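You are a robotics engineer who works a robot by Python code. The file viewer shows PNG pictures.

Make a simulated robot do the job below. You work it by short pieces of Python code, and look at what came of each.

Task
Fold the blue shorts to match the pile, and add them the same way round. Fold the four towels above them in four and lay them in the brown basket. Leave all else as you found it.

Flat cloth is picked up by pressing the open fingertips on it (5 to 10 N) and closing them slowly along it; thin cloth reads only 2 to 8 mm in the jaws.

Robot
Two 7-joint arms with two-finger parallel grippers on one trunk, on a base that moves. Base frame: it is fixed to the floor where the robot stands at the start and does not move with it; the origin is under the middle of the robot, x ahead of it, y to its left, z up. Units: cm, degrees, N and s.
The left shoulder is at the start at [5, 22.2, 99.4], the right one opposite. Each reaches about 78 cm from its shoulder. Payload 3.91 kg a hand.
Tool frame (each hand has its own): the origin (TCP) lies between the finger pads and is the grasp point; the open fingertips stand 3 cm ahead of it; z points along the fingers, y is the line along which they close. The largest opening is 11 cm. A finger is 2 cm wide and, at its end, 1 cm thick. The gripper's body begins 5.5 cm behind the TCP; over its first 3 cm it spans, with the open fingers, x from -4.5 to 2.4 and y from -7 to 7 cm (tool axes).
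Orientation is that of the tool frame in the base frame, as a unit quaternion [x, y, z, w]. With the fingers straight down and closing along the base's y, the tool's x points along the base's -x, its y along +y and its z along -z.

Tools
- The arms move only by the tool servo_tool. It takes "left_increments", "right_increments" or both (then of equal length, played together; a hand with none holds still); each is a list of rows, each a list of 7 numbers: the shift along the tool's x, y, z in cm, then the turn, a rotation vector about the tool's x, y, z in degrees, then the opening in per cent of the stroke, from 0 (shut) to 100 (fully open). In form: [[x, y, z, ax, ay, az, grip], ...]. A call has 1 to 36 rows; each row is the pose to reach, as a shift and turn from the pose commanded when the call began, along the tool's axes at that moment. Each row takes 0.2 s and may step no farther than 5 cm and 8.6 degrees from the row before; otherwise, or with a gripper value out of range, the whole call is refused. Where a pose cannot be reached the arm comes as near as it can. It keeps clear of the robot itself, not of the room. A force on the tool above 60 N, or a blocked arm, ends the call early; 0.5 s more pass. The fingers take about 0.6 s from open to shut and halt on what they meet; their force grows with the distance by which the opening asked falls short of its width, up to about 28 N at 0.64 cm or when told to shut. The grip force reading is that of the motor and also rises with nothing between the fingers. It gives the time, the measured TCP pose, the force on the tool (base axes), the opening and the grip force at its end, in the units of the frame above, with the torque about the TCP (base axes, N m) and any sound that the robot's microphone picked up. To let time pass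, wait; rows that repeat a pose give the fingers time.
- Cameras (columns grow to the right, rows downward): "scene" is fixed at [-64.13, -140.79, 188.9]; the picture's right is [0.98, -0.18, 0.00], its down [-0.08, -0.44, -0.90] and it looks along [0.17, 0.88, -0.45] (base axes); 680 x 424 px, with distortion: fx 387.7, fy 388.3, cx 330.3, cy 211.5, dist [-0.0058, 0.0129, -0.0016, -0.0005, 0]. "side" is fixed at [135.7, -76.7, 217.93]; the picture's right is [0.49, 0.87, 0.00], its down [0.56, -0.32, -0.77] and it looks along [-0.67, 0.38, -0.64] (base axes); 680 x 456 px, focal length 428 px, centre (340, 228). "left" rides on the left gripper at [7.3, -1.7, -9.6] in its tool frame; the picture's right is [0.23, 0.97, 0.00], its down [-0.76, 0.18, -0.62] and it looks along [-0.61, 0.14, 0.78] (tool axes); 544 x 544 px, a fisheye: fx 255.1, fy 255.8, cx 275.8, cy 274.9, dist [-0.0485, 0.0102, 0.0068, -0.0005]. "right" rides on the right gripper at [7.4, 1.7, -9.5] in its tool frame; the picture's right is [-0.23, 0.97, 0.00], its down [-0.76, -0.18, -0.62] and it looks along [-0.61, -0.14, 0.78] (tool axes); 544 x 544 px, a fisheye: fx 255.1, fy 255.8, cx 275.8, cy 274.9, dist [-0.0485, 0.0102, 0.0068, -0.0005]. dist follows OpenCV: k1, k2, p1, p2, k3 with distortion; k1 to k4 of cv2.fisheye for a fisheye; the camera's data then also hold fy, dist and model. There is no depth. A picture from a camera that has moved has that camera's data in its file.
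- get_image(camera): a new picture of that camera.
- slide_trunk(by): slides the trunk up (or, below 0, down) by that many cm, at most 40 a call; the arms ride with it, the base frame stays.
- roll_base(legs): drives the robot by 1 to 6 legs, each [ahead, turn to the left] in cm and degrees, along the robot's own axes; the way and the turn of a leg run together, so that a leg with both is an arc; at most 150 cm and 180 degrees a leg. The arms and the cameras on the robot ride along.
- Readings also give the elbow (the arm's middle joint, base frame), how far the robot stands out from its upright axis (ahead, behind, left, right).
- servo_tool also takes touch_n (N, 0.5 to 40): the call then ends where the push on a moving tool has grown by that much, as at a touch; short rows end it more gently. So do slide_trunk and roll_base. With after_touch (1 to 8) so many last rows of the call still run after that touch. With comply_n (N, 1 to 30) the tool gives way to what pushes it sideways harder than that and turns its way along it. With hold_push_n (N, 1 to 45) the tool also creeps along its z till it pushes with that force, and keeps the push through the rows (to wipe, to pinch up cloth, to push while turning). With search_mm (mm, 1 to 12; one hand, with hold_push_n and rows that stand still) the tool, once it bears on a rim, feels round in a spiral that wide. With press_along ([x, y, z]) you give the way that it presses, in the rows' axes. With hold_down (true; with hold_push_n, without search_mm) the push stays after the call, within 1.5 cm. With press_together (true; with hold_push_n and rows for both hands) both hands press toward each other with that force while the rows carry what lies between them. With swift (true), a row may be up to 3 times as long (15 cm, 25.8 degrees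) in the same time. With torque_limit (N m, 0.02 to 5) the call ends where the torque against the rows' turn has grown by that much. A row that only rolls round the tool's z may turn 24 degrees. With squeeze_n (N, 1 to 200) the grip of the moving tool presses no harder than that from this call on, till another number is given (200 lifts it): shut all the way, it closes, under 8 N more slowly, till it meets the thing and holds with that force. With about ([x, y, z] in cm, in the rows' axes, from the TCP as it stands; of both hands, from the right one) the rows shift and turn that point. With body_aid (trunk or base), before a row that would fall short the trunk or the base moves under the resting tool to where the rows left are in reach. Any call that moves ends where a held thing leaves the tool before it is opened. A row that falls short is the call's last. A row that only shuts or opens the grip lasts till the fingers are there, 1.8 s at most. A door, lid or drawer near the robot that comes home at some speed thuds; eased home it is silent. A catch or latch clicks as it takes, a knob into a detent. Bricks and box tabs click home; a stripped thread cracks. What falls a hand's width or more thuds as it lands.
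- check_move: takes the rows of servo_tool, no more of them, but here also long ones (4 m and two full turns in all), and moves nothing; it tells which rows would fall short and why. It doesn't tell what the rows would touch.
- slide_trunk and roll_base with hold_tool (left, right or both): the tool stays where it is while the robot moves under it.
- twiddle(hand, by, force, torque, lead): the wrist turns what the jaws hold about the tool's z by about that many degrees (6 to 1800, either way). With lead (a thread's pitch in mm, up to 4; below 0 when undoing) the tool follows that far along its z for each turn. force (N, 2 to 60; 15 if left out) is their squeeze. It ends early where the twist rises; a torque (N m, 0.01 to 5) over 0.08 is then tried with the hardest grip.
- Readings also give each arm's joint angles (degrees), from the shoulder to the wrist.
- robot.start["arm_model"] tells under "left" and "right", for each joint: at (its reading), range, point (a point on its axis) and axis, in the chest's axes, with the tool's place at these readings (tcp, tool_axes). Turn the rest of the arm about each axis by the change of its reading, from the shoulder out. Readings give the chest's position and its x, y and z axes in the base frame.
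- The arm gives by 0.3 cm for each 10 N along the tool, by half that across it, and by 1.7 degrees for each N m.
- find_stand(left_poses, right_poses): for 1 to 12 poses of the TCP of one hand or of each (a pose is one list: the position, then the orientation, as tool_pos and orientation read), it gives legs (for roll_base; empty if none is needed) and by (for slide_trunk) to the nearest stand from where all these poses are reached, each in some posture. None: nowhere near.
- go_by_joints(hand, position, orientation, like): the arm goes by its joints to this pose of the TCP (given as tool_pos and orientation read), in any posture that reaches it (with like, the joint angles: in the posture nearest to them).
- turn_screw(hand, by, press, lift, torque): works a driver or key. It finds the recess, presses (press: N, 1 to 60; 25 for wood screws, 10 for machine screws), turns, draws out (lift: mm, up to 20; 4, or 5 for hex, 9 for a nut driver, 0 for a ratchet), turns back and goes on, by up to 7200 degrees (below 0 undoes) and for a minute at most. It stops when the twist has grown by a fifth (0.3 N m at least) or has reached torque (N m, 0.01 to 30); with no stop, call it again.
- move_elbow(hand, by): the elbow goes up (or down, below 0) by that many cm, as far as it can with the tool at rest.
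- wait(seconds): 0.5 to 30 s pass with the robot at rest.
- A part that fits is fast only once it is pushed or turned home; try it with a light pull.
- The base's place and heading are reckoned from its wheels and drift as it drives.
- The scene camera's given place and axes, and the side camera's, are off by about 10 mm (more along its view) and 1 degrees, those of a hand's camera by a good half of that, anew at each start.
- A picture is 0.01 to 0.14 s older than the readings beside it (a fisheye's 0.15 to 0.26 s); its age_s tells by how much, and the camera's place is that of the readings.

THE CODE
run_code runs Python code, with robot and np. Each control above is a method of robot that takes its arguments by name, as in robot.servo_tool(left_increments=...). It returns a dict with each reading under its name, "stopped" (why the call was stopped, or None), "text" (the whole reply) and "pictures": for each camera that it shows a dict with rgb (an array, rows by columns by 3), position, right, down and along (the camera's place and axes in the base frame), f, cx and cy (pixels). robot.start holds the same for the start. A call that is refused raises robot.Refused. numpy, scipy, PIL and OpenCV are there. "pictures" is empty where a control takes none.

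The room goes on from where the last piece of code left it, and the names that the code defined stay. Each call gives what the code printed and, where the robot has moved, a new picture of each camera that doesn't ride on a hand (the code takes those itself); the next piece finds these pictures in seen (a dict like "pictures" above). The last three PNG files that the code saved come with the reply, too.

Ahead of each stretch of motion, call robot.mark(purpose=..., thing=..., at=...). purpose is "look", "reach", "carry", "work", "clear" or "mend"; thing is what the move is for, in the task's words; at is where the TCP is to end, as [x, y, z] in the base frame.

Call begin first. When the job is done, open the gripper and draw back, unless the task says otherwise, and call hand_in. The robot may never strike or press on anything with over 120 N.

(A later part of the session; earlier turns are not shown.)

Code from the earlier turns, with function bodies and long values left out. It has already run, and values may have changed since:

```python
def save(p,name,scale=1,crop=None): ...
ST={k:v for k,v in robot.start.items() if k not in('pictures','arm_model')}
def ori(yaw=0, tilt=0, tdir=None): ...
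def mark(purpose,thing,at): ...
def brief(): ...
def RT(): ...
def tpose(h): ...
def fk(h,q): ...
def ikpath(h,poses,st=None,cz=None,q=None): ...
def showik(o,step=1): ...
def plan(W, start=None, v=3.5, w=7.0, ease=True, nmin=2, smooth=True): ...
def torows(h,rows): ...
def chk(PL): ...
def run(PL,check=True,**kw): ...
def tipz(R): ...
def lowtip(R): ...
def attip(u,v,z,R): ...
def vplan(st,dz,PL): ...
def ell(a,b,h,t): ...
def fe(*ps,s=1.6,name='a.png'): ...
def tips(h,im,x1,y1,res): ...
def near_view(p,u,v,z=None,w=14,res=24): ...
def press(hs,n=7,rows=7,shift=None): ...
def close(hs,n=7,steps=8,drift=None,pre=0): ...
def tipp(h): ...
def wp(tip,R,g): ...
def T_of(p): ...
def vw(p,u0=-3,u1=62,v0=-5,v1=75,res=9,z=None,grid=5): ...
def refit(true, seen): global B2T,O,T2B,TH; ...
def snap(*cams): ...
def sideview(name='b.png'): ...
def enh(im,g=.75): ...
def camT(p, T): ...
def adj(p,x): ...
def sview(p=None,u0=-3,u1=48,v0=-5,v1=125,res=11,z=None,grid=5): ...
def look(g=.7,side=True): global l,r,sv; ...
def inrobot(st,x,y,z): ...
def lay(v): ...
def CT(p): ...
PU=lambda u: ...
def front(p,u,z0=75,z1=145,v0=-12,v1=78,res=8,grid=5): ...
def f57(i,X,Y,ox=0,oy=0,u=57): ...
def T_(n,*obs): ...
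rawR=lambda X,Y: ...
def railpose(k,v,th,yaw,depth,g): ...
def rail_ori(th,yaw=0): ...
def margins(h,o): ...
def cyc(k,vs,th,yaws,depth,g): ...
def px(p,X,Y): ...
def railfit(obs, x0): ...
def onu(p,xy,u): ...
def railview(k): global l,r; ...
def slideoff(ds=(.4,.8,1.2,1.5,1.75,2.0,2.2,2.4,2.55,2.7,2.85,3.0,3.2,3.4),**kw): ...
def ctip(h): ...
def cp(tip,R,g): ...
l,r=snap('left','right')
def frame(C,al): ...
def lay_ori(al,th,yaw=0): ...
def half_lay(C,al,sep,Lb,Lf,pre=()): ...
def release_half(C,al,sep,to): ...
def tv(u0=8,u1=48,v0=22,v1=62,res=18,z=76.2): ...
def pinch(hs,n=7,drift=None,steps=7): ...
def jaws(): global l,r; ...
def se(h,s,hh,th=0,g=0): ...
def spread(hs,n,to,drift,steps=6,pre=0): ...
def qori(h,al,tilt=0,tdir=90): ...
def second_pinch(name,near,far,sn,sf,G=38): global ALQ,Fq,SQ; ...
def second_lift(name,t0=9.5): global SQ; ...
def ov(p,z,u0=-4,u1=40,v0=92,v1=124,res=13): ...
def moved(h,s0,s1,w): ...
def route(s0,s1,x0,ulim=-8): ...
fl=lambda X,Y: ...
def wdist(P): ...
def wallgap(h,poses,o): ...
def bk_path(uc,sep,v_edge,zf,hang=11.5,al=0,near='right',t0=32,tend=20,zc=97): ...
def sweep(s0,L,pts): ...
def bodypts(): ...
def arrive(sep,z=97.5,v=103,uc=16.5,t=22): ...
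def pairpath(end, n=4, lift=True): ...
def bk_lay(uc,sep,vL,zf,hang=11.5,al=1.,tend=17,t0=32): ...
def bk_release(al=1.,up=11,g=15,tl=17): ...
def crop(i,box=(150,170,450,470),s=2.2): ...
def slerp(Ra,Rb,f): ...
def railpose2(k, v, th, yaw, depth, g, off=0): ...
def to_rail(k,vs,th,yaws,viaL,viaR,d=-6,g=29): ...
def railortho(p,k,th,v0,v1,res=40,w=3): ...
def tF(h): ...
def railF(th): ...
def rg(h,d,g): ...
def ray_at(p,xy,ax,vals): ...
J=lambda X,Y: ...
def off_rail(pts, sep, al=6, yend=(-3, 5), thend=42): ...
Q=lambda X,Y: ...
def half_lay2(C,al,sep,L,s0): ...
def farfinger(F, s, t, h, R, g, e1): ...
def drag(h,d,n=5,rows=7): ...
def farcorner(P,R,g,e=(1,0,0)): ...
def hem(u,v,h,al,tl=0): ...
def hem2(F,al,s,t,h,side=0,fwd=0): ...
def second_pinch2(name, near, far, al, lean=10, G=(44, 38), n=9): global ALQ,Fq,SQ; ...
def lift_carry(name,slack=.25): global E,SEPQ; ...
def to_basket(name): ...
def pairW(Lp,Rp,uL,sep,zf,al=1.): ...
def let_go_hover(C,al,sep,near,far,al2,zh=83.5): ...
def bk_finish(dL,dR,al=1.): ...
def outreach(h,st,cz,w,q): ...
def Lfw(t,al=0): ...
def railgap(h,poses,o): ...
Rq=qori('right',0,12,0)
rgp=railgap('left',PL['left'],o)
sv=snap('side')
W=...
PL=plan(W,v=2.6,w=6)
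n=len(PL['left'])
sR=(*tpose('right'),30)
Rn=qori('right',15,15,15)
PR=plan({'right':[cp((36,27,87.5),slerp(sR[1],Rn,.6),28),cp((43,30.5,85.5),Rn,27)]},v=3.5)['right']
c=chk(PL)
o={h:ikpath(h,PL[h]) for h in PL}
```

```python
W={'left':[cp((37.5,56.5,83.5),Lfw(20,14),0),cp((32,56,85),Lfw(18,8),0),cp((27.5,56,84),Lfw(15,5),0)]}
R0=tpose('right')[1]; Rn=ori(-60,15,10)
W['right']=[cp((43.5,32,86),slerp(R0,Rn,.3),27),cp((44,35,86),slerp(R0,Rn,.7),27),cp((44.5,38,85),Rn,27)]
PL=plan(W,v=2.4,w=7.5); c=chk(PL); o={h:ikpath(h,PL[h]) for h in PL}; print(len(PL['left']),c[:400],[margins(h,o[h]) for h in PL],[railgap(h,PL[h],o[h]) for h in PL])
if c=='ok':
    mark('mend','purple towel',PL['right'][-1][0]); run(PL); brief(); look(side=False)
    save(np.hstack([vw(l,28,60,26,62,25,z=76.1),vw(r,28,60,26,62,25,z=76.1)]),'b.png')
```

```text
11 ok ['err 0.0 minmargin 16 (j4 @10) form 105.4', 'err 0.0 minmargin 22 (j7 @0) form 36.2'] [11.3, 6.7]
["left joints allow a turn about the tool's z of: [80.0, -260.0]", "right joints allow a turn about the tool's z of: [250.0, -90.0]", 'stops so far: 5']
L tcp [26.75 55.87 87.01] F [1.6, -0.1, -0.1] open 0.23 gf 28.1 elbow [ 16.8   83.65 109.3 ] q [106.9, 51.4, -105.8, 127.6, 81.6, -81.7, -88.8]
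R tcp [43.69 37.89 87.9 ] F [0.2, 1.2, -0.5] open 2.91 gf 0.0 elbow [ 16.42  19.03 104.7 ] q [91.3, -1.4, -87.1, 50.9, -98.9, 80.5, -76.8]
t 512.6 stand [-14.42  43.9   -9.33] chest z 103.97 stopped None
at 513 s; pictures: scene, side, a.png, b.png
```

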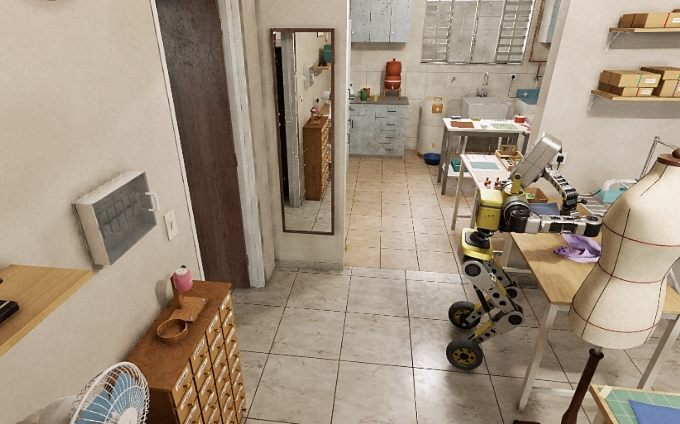

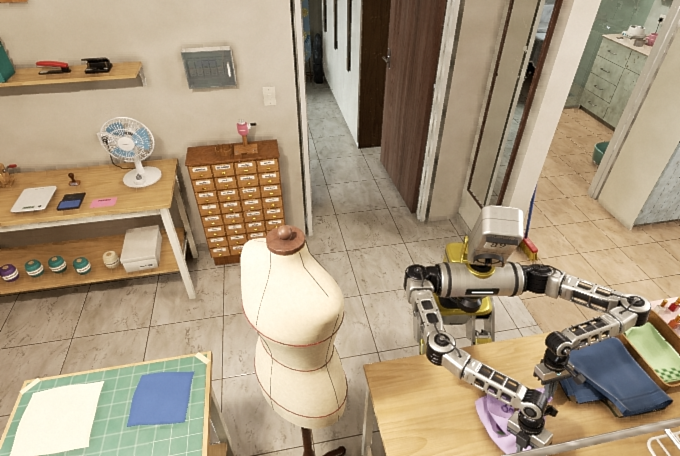

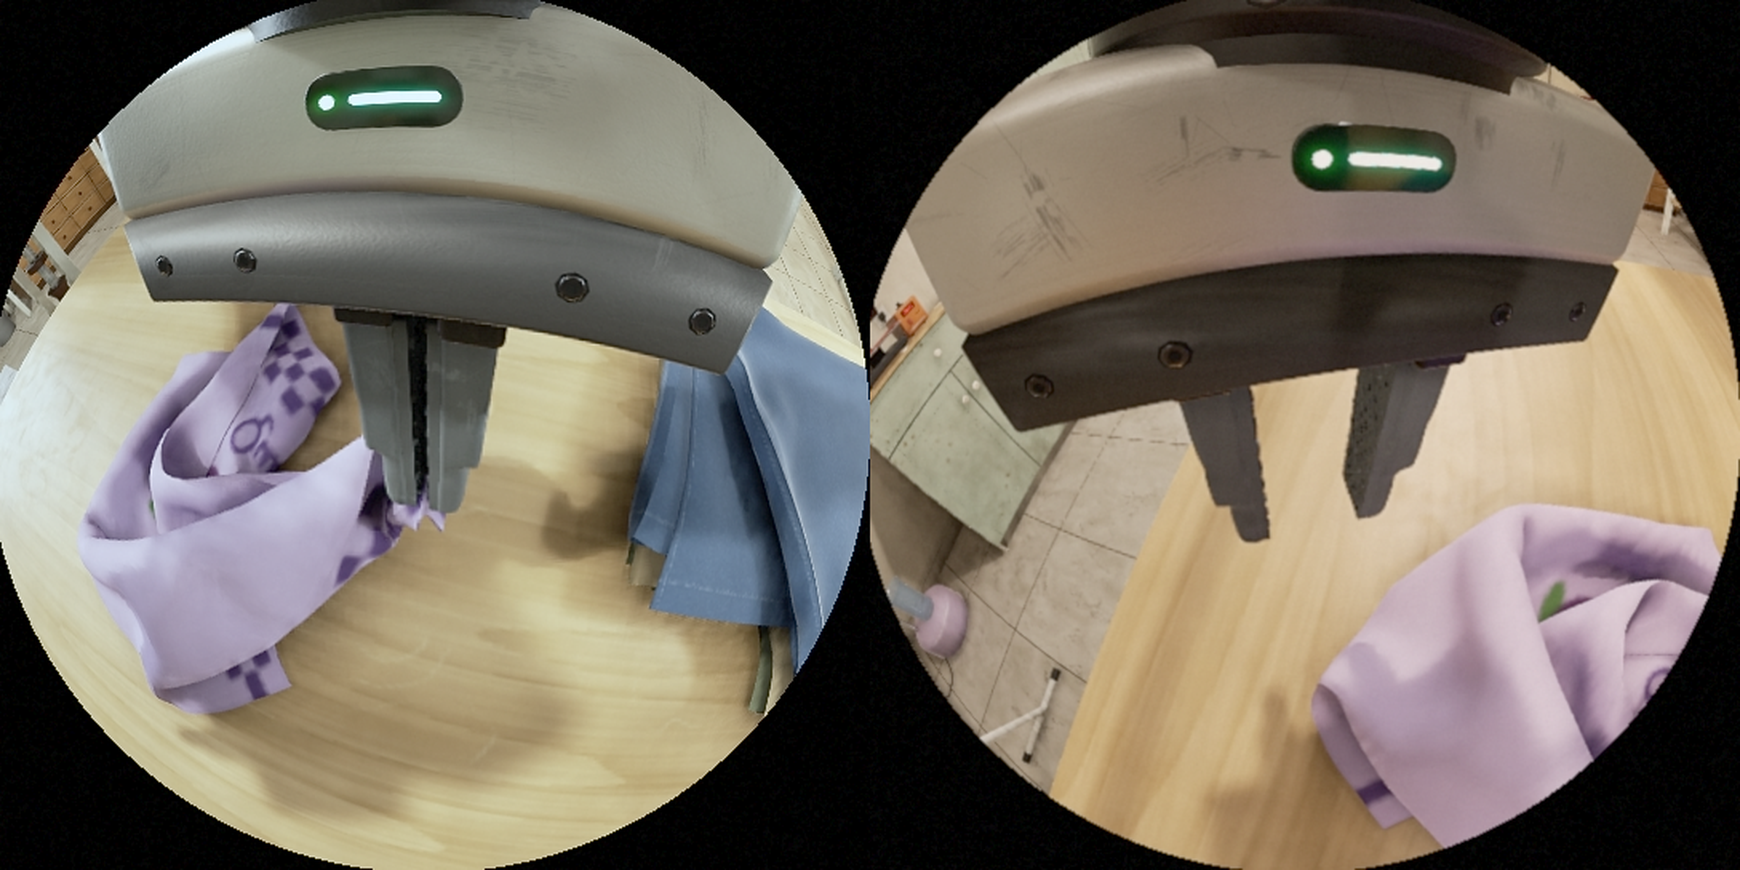

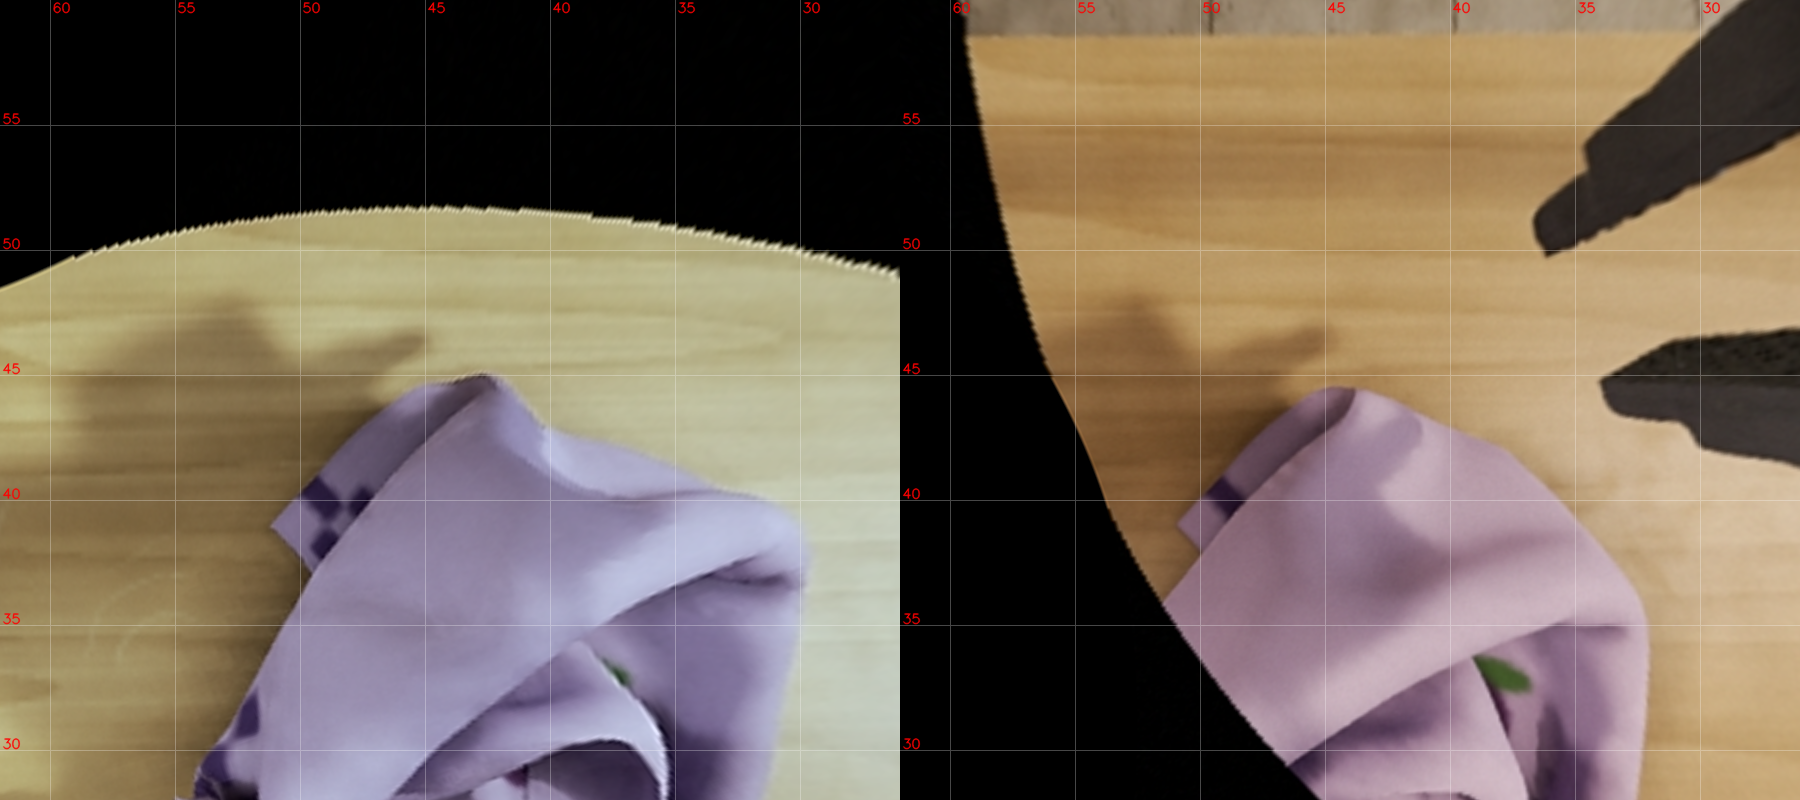

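```python
R0=tpose('right')[1]; Rn=ori(-52,10,30)
W={'left':[cp((23.5,52.5,84),Lfw(10,0),0),cp((20.5,47.5,83.5),Lfw(4,-5),0)],'right':[cp((44,42,85),slerp(R0,Rn,.5),27),cp((41.5,48,83.5),Rn,27)]}
PL=plan(W,v=2.4,w=7.5); c=chk(PL); o={h:ikpath(h,PL[h]) for h in PL}; print(len(PL['left']),c[:400],[margins(h,o[h]) for h in PL],[railgap(h,PL[h],o[h]) for h in PL])
print(chk({'left':[PL['left'][-1]]*2,'right':[PL['right'][-1],cp((38.5,49,76.2),Rn,27)]})[:300])
if c=='ok':
    mark('mend','purple towel',PL['right'][-1][0]); run(PL); brief(); look(side=False)
    save(np.hstack([vw(l,24,50,36,62,32,z=76.1),vw(r,24,50,36,62,32,z=76.1)]),'b.png')
```

```text
6 ok ['err 0.0 minmargin 14 (j4 @1) form 101.8', 'err 0.0 minmargin 5 (j2 @5) form 45.2'] [19.2, 6.0]
ok
["left joints allow a turn about the tool's z of: [80.0, -260.0]", "right joints allow a turn about the tool's z of: [260.0, -80.0]", 'stops so far: 5']
L tcp [20.27 47.54 86.45] F [0.9, 1.8, -0.9] open 0.23 gf 28.1 elbow [ 21.03  76.15 109.9 ] q [104.3, 34.9, -101.7, 125.3, 93.9, -80.6, -86.2]
R tcp [41.04 47.78 86.5 ] F [1.4, 1.4, -0.7] open 2.91 gf 0.0 elbow [ 15.69  28.1  104.2 ] q [90.3, -19.1, -86.2, 33.2, -95.5, 82.6, -84.8]
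t 514.7 stand [-14.42  43.9   -9.33] chest z 103.93 stopped None
at 515 s; pictures: scene, side, a.png, b.png
```

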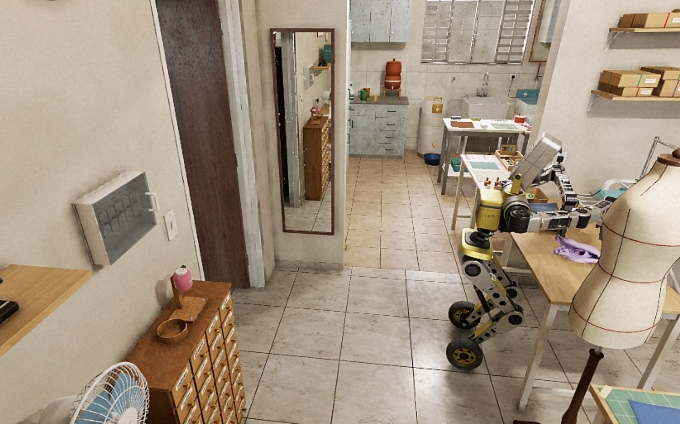

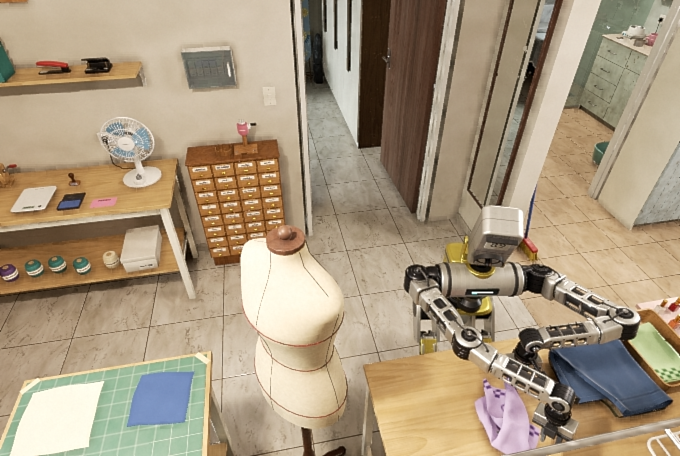

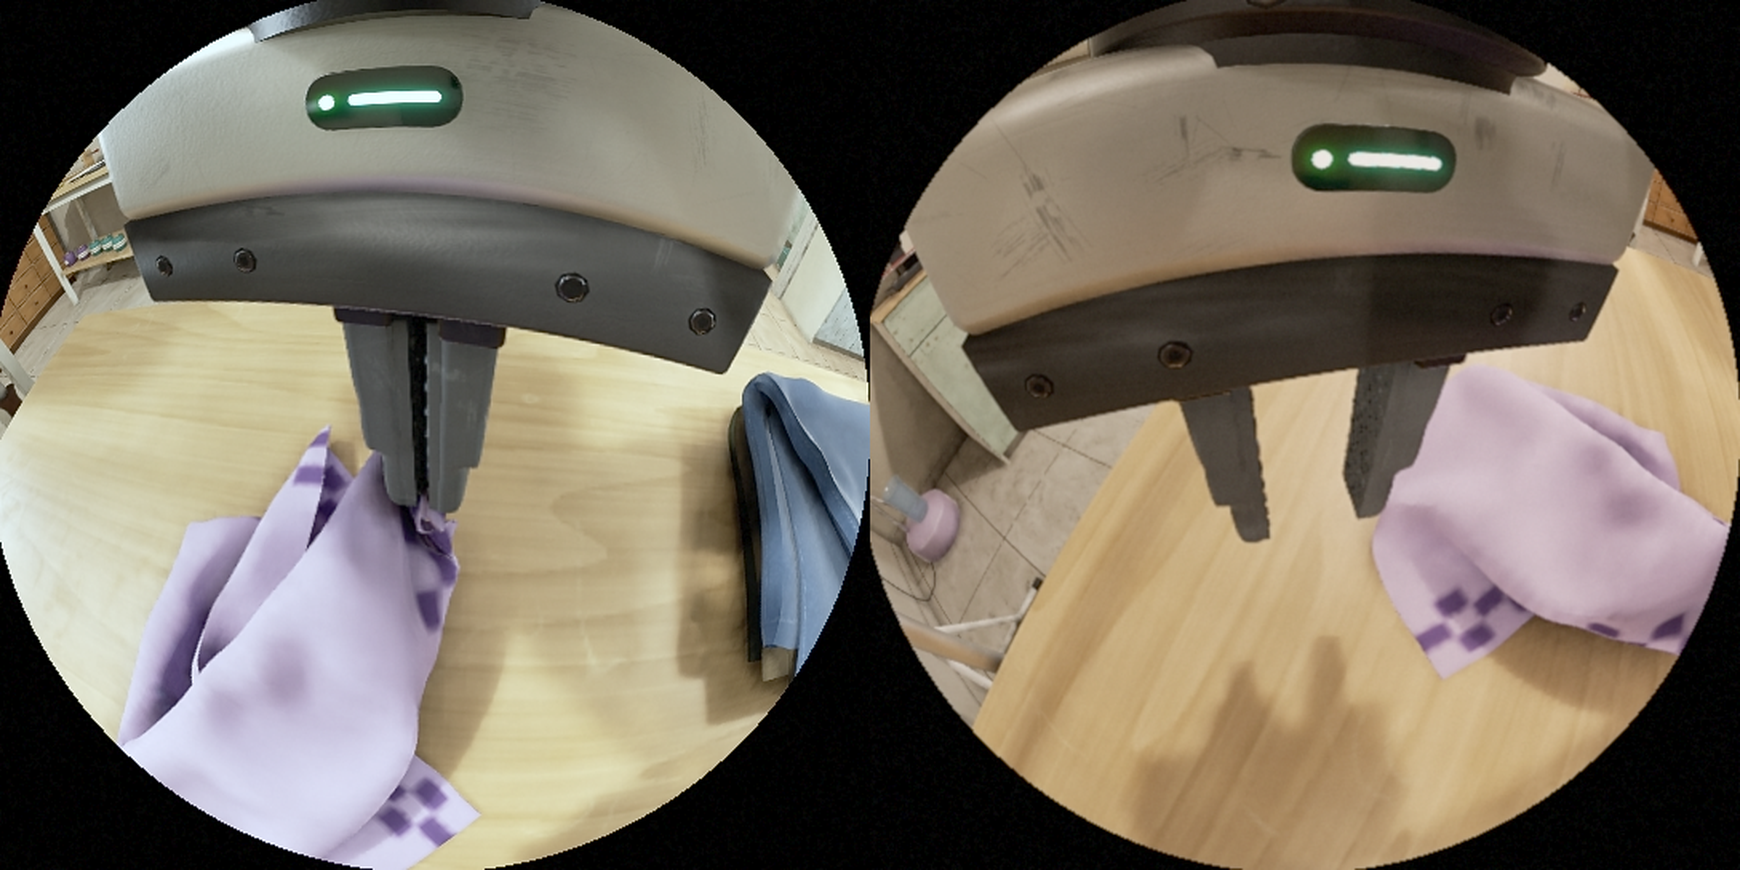

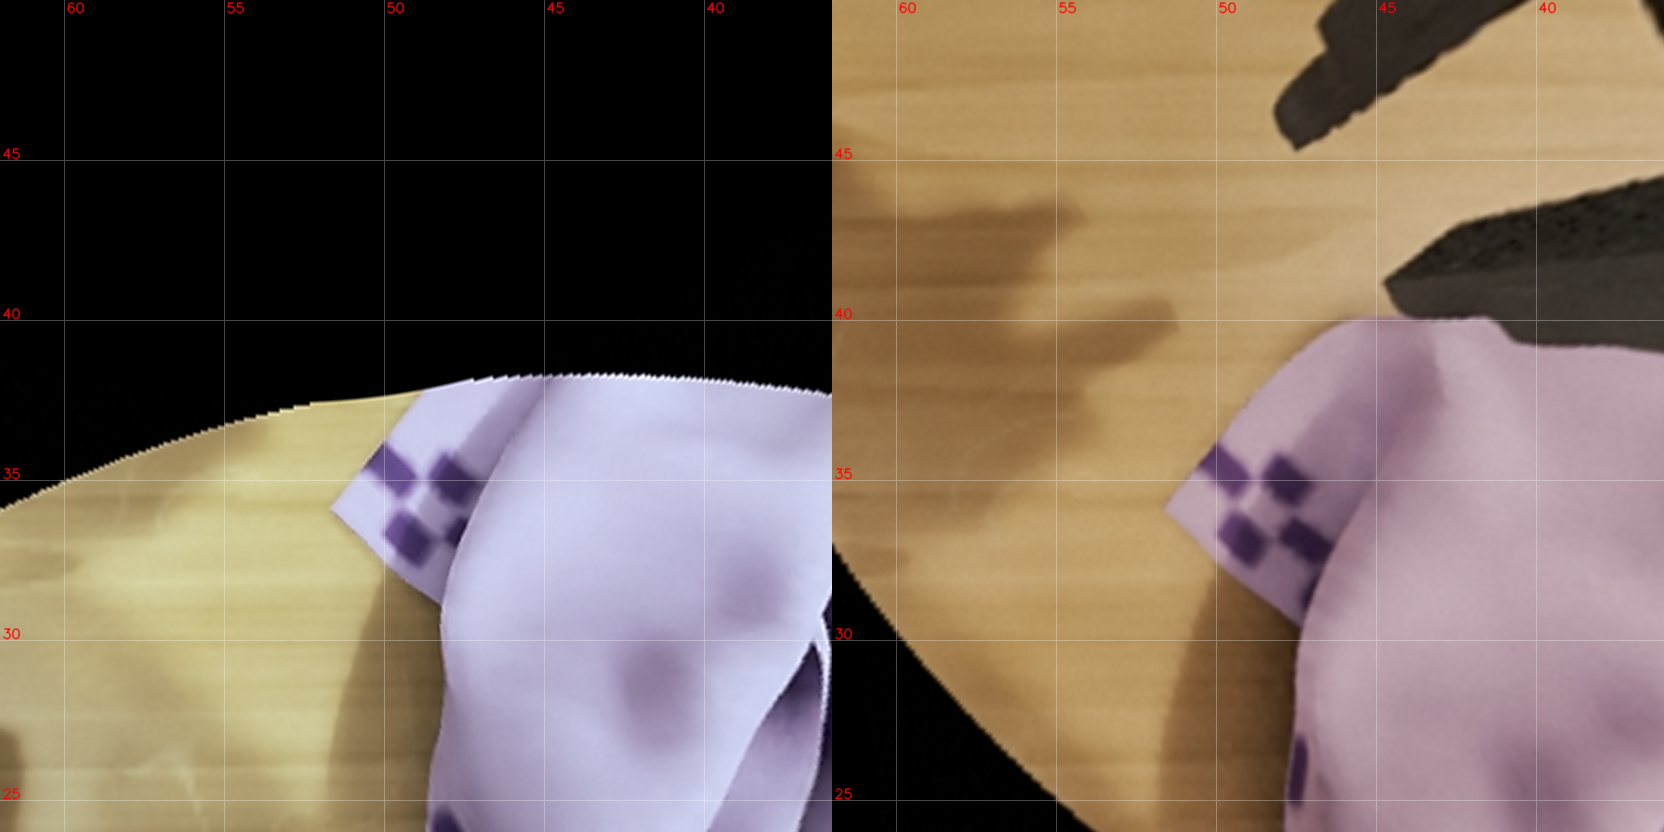

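```python
cn=np.array([34.1,51.7]); eh=np.array([np.cos(np.radians(-130)),np.sin(np.radians(-130))]); el=np.array([np.cos(np.radians(-40)),np.sin(np.radians(-40))])
pc=cn+2.15*eh+1.35*el; print(pc)
best=None
for name,Lp,RL in(('stay',(20.5,47.5,83.5),Lfw(4,-5)),('yaw40',(19.5,47.5,83.5),qori('left',40,4,0)),('yaw70',(19,47.5,83.5),qori('left',70,6,0)),('yaw70b',(18,48,83.5),qori('left',70,10,-30))):
    for tl in(0,6):
        Rn=ori(-40,tl,60)
        W={'left':[cp(Lp,RL,0)]*3,'right':[cp((*(pc-3.5*eh),80.5),Rn,25),cp((*(pc-1.8*eh),77.6),Rn,25),cp((*pc,77.),Rn,25)]}
        PL=plan(W,v=2.2,w=7.5); c=chk(PL); print(name,tl,len(PL['left']),c[:160],[margins(h,ikpath(h,PL[h])) for h in PL])
        if c=='ok' and best is None: best=PL
```

```text
[33.75 49.19]
stay 0 7 right hand would fall short: row 2, 3, 4, 5, 6, 7 (row 2: joint 2 at its end (1 is at the shoulder); short by 1.7 cm and 4.0 degrees; the last pose is in reach  ['err 0.0 minmargin 18 (j4 @2) form 101.8', 'err 2.4 minmargin 1 (j2 @0) form 51.8']
stay 6 7 right hand would fall short: row 5, 6, 7 (row 5: the arm would meet the other arm; short by 0.4 cm and 0.0 degrees; the last pose is in reach with the trunk mov ['err 0.0 minmargin 18 (j4 @2) form 101.8', 'err 0.0 minmargin 3 (j2 @1) form 48.8']
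yaw40 0 14 right hand would fall short: row 3, 4, 5, 6, 7, 8, 9, 10, 11 (row 3: joint 2 at its end (1 is at the shoulder); short by 1.0 cm and 3.0 degrees; the last pose i ['err 0.0 minmargin 18 (j4 @1) form 100.4', 'err 2.1 minmargin 0 (j2 @4) form 51.8']
yaw40 6 14 ok ['err 0.0 minmargin 18 (j4 @1) form 100.4', 'err 0.0 minmargin 1 (j2 @4) form 48.8']
yaw70 0 21 right hand would fall short: row 3, 4, 5, 6, 7, 8, 9, 10, 11, 12, 13, 14, 15, 16, 17, 18 (row 3: joint 2 at its end (1 is at the shoulder); short by 0.5 cm and  ['err 0.0 minmargin 18 (j4 @1) form 99.1', 'err 2.9 minmargin 0 (j2 @1) form 51.8']
yaw70 6 21 right hand would fall short: row 5, 6, 7, 8, 9 (row 5: joint 2 at its end (1 is at the shoulder); short by 0.3 cm and 1.0 degrees; the last pose is in reach wit ['err 0.0 minmargin 18 (j4 @1) form 99.1', 'err 0.3 minmargin 0 (j2 @11) form 48.8']
yaw70b 0 21 right hand would fall short: row 3, 4, 5, 6, 7, 8, 9, 10, 11, 12, 13, 14, 15, 16, 17, 18 (row 3: joint 2 at its end (1 is at the shoulder); short by 0.5 cm and  ['err 0.0 minmargin 15 (j4 @16) form 98.6', 'err 2.4 minmargin 0 (j2 @1) form 51.8']
yaw70b 6 21 right hand would fall short: row 5, 6, 7, 8, 9 (row 5: joint 2 at its end (1 is at the shoulder); short by 0.3 cm and 1.0 degrees; the last pose is in reach wit ['err 0.0 minmargin 15 (j4 @16) form 98.6', 'err 0.3 minmargin 0 (j2 @11) form 48.8']
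at 515 s; pictures: scene, side
```

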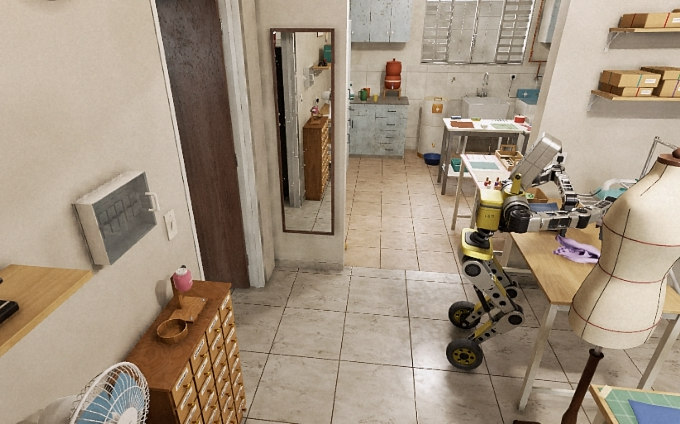

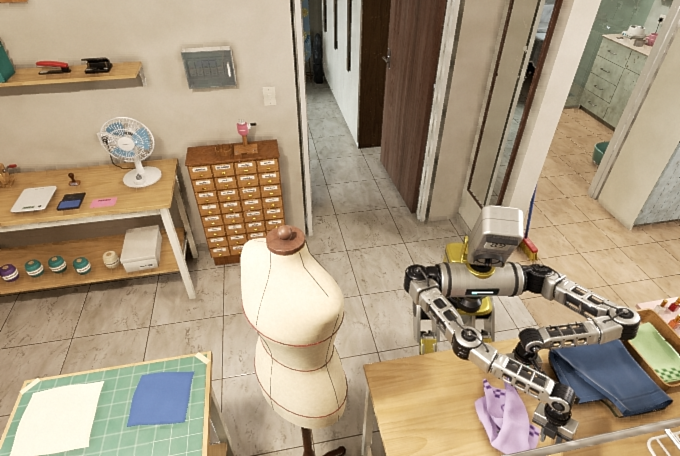

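```python
best=None
for name,Lp,RL in(('stay',(20.5,47.5,83.5),Lfw(4,-5)),('yaw20',(19.5,47.5,83.5),qori('left',20,4,0))):
    for tl in(10,14,18):
        Rn=ori(-40,tl,140); pp=pc-.3*el
        W={'left':[cp(Lp,RL,0)]*3,'right':[cp((*(pp-3.2*eh),80.5),Rn,25),cp((*(pp-1.7*eh),77.7),Rn,25),cp((*pp,77.1),Rn,25)]}
        PL=plan(W,v=2.2,w=7.5); c=chk({h:PL[h]+[cp((*pp,75.9),Rn,25) if h=='right' else PL[h][-1]] for h in PL}); o=ikpath('right',PL['right']); print(name,tl,len(PL['left']),c[:160],margins('right',o),o[-1]['q'].round())
        if c=='ok' and best is None and o[-1]['q'][3]>22: best=PL
if best:
    mark('mend','purple towel',best['right'][-1][0]); run(best); jaws(); save(vw(r,26,42,42,58,50,z=76.1),'b.png'); brief()
```

```text
stay 10 7 right hand would fall short: row 2, 3, 4, 5 (row 2: joint 2 at its end (1 is at the shoulder); short by 1.8 cm and 6.0 degrees; another posture of the arm reach err 1.5 minmargin 1 (j2 @0) form 52.0 [ 84. -16. -91.  42. -84.  86. -92.]
stay 14 8 right hand would fall short: row 2, 3, 4, 5, 6 (row 2: joint 2 at its end (1 is at the shoulder); short by 1.3 cm and 5.0 degrees; another posture of the arm re err 2.0 minmargin 1 (j2 @0) form 52.3 [ 83. -17. -91.  38. -81.  87. -95.]
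stay 18 9 right hand would fall short: row 2, 3, 4, 5, 6, 7 (row 2: joint 2 at its end (1 is at the shoulder); short by 1.2 cm and 6.0 degrees; another posture of the arm err 1.4 minmargin 1 (j2 @7) form 52.9 [  83.  -18.  -91.   33.  -77.   88. -100.]
yaw20 10 9 right hand would fall short: row 2, 3, 4, 5, 6 (row 2: joint 2 at its end (1 is at the shoulder); short by 0.9 cm and 3.0 degrees; another posture of the arm re err 1.5 minmargin 2 (j2 @0) form 52.0 [ 84. -16. -91.  42. -85.  86. -92.]
yaw20 14 9 right hand would fall short: row 2, 3, 4, 5, 6, 7 (row 2: joint 2 at its end (1 is at the shoulder); short by 0.9 cm and 4.0 degrees; another posture of the arm err 2.3 minmargin 2 (j2 @0) form 52.3 [ 83. -17. -91.  38. -81.  87. -95.]
yaw20 18 9 right hand would fall short: row 2, 3, 4, 5, 6, 7 (row 2: joint 2 at its end (1 is at the shoulder); short by 1.2 cm and 6.0 degrees; another posture of the arm err 1.4 minmargin 1 (j2 @7) form 52.9 [  83.  -18.  -91.   33.  -77.   88. -100.]
at 515 s; pictures: scene, side
```

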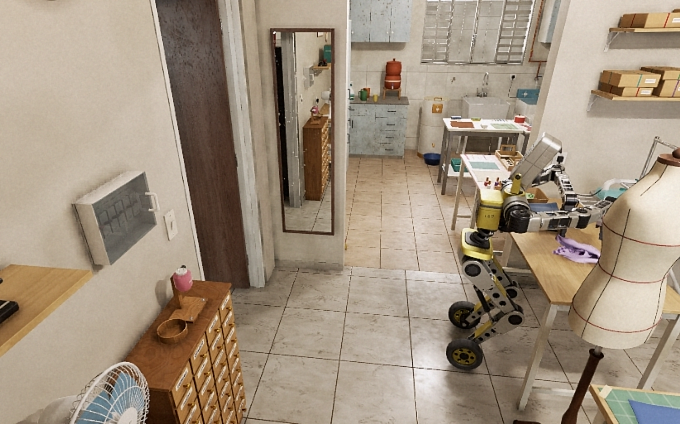

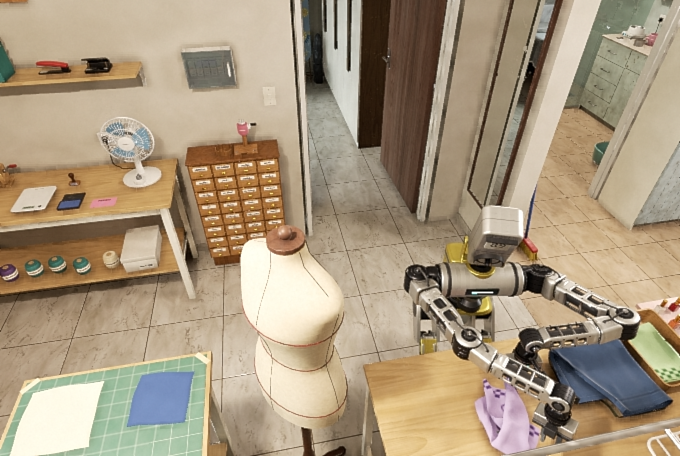

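```python
best=None
for name,Lp,RL in(('stay',(20.5,47.5,83.5),Lfw(4,-5)),('yaw20',(19.5,47.5,83.5),qori('left',20,4,0))):
    pp=pc-.3*el; Rn=ori(-40,9,135)
    W={'left':[cp(Lp,RL,0)]*3,'right':[cp((*(pp-2.6*eh+.8*el),80.5),ori(-42,12,75),25),cp((*(pp-1.3*eh),77.9),ori(-40,10,105),25),cp((*pp,77.1),Rn,25)]}
    PL=plan(W,v=2.2,w=7.5); c=chk({h:PL[h]+[cp((*pp,75.9),Rn,25) if h=='right' else PL[h][-1]] for h in PL}); o=ikpath('right',PL['right']); print(name,len(PL['left']),c[:200],margins('right',o),o[-1]['q'].round())
    if c=='ok' and best is None and o[-1]['q'][3]>22: best=PL
if best:
    mark('mend','purple towel',best['right'][-1][0]); run(best); jaws(); save(vw(r,26,42,42,58,50,z=76.1),'b.png'); brief()
```

```text
stay 6 ok err 0.0 minmargin 8 (j2 @0) form 49.6 [ 82. -15. -87.  45. -90.  87. -90.]
yaw20 8 ok err 0.0 minmargin 7 (j2 @0) form 49.4 [ 82. -15. -87.  45. -90.  87. -90.]
["left joints allow a turn about the tool's z of: [10.0, -260.0]", "right joints allow a turn about the tool's z of: [260.0, -80.0]", 'stops so far: 5']
L tcp [20.26 47.54 86.53] F [0.4, 1.8, -1.7] open 0.23 gf 27.7 elbow [ 21.08  75.96 110.  ] q [104.6, 34.4, -101.7, 125.3, 93.9, -81.1, -86.1]
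R tcp [33.88 49.02 80.  ] F [-0.6, 1.0, -0.1] open 2.91 gf 0.0 elbow [ 15.82  26.26 100.1 ] q [82.0, -15.3, -87.1, 43.7, -89.8, 87.2, -91.3]
t 516.4 stand [-14.42  43.9   -9.33] chest z 103.93 stopped None
at 516 s; pictures: scene, side, a.png, b.png
```

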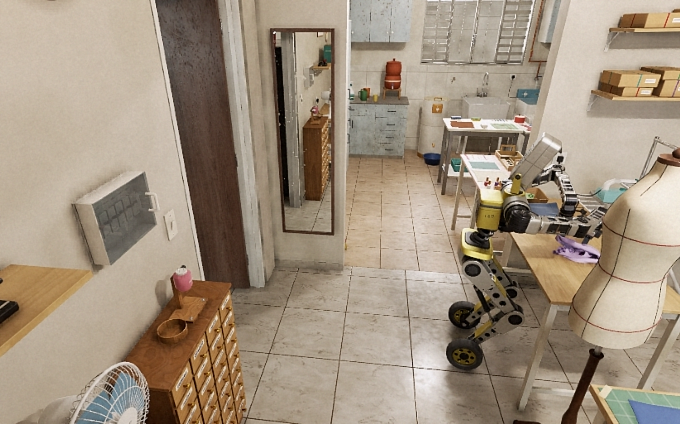

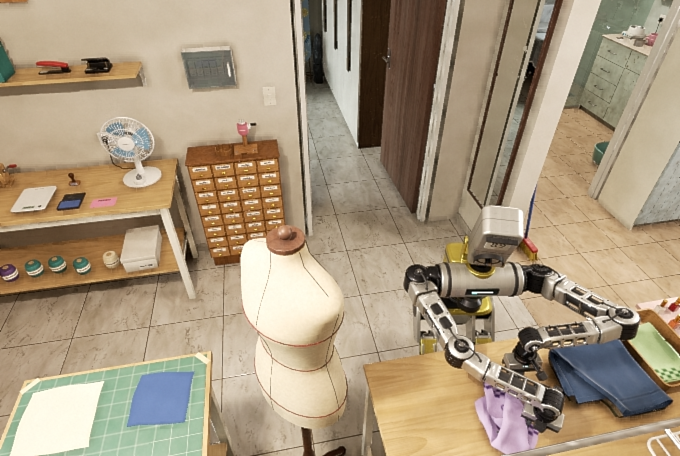

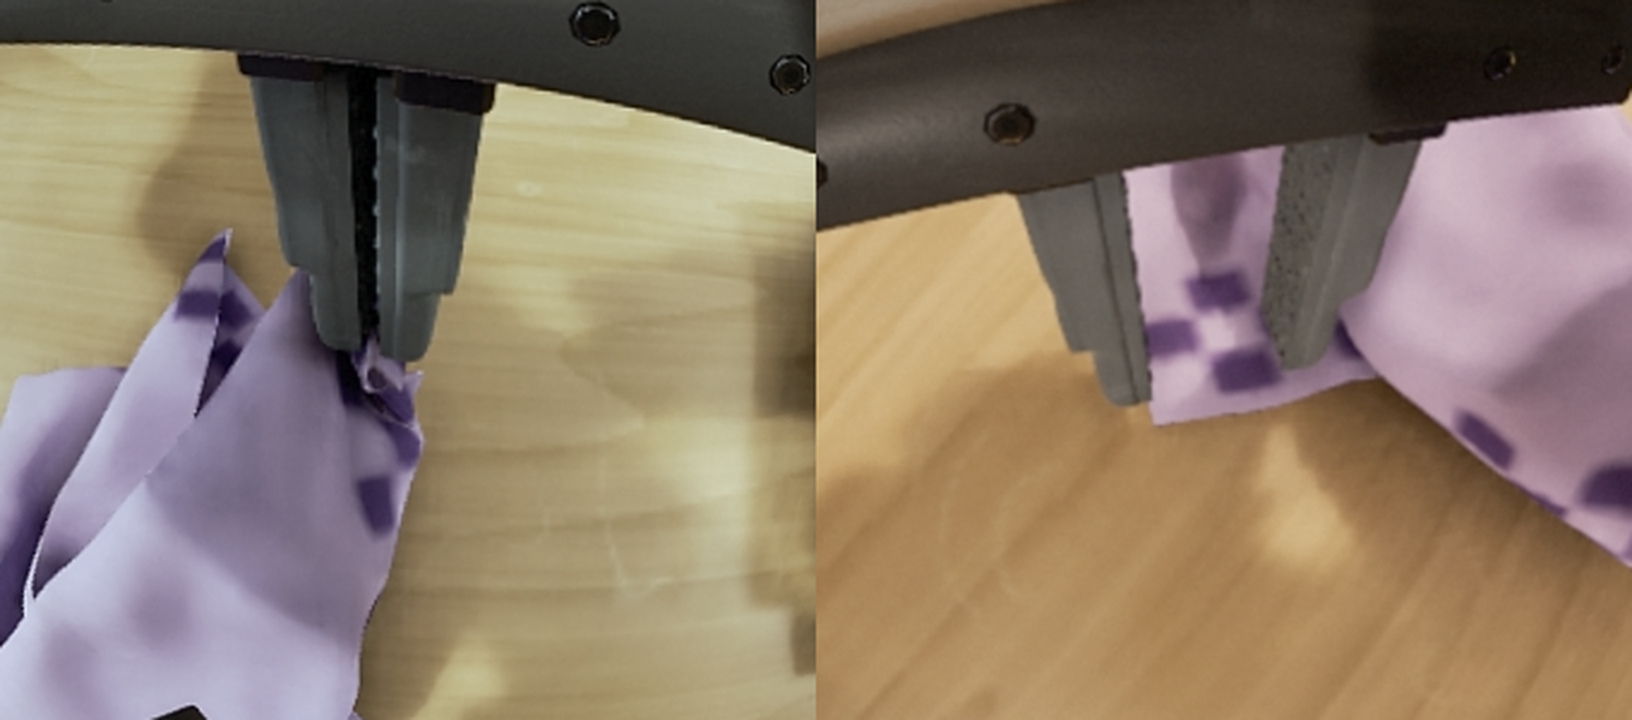

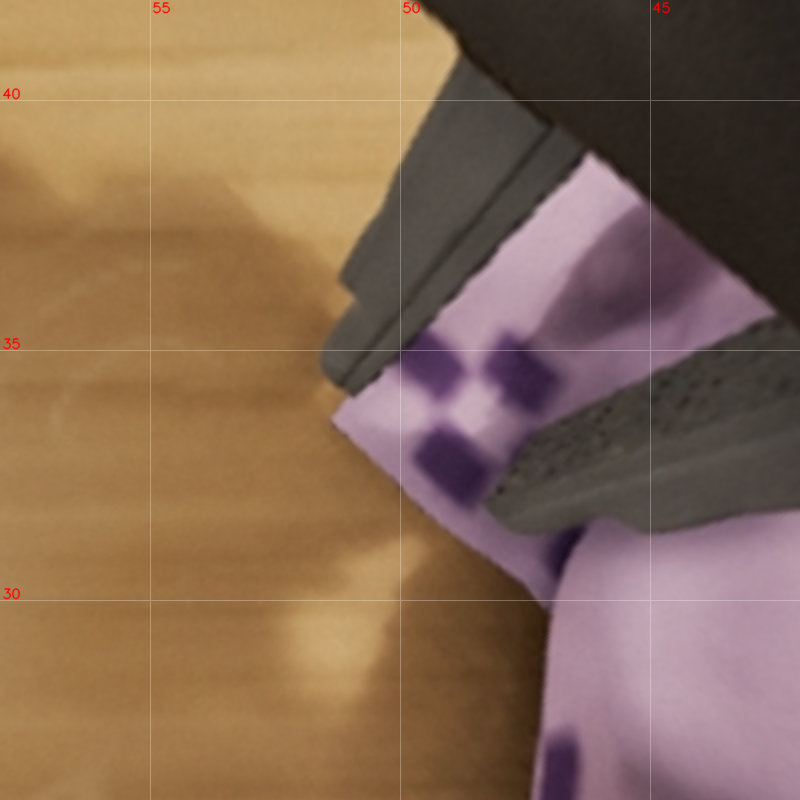

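```python
mark('mend','purple towel',tpose('right')[0]-[0,0,1])
press(['right'],n=7,rows=6,shift={'right':tuple(.8*eh+.15*el)}); print(ST['right_wrist_force'],ctip('right'))
close(['right'],n=7,steps=7,pre=0 if ST['right_wrist_force'][2]>4.5 else 3); brief()
if ST['right_opening']>.15:
    c0=ctip('right'); run(plan({'right':[cp(c0+[.3,-.3,2],ori(-42,10,115),0),cp(c0+[1.5,-1.5,4.5],ori(-48,12,80),0)]},v=1.5)); brief()
jaws()
```

```text
["right joints allow a turn about the tool's z of: [260.0, -80.0]", 'stops so far: 5']
[-1.2, 0.9, 8.2] [33.15 48.6  76.28]
["right joints allow a turn about the tool's z of: [260.0, -80.0]", 'stops so far: 5']
L tcp [20.22 47.53 86.56] F [0.5, 1.5, -1.9] open 0.23 gf 27.9 elbow [ 21.08  75.96 110.  ] q [104.6, 34.5, -101.7, 125.3, 93.9, -81.1, -86.1]
R tcp [33.51 48.3  79.24] F [-2.0, -0.8, 7.6] open 0.18 gf 17.8 elbow [15.92 25.25 99.6 ] q [81.2, -13.4, -87.7, 46.7, -90.2, 86.5, -90.1]
t 519.9 stand [-14.42  43.9   -9.33] chest z 103.93 stopped None
["right joints allow a turn about the tool's z of: [250.0, -90.0]", 'stops so far: 5']
L tcp [20.26 47.54 86.54] F [0.2, 1.4, -1.6] open 0.23 gf 28.1 elbow [ 21.08  75.96 110.  ] q [104.6, 34.5, -101.7, 125.3, 93.9, -81.1, -86.1]
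R tcp [34.55 46.55 83.44] F [-1.0, 0.7, -2.0] open 0.18 gf 18.4 elbow [ 16.32  19.73 101.2 ] q [84.3, -2.7, -85.0, 63.7, -92.4, 81.0, -75.9]
t 521.2 stand [-14.42  43.9   -9.33] chest z 103.93 stopped None
at 521 s; pictures: scene, side, a.png
```

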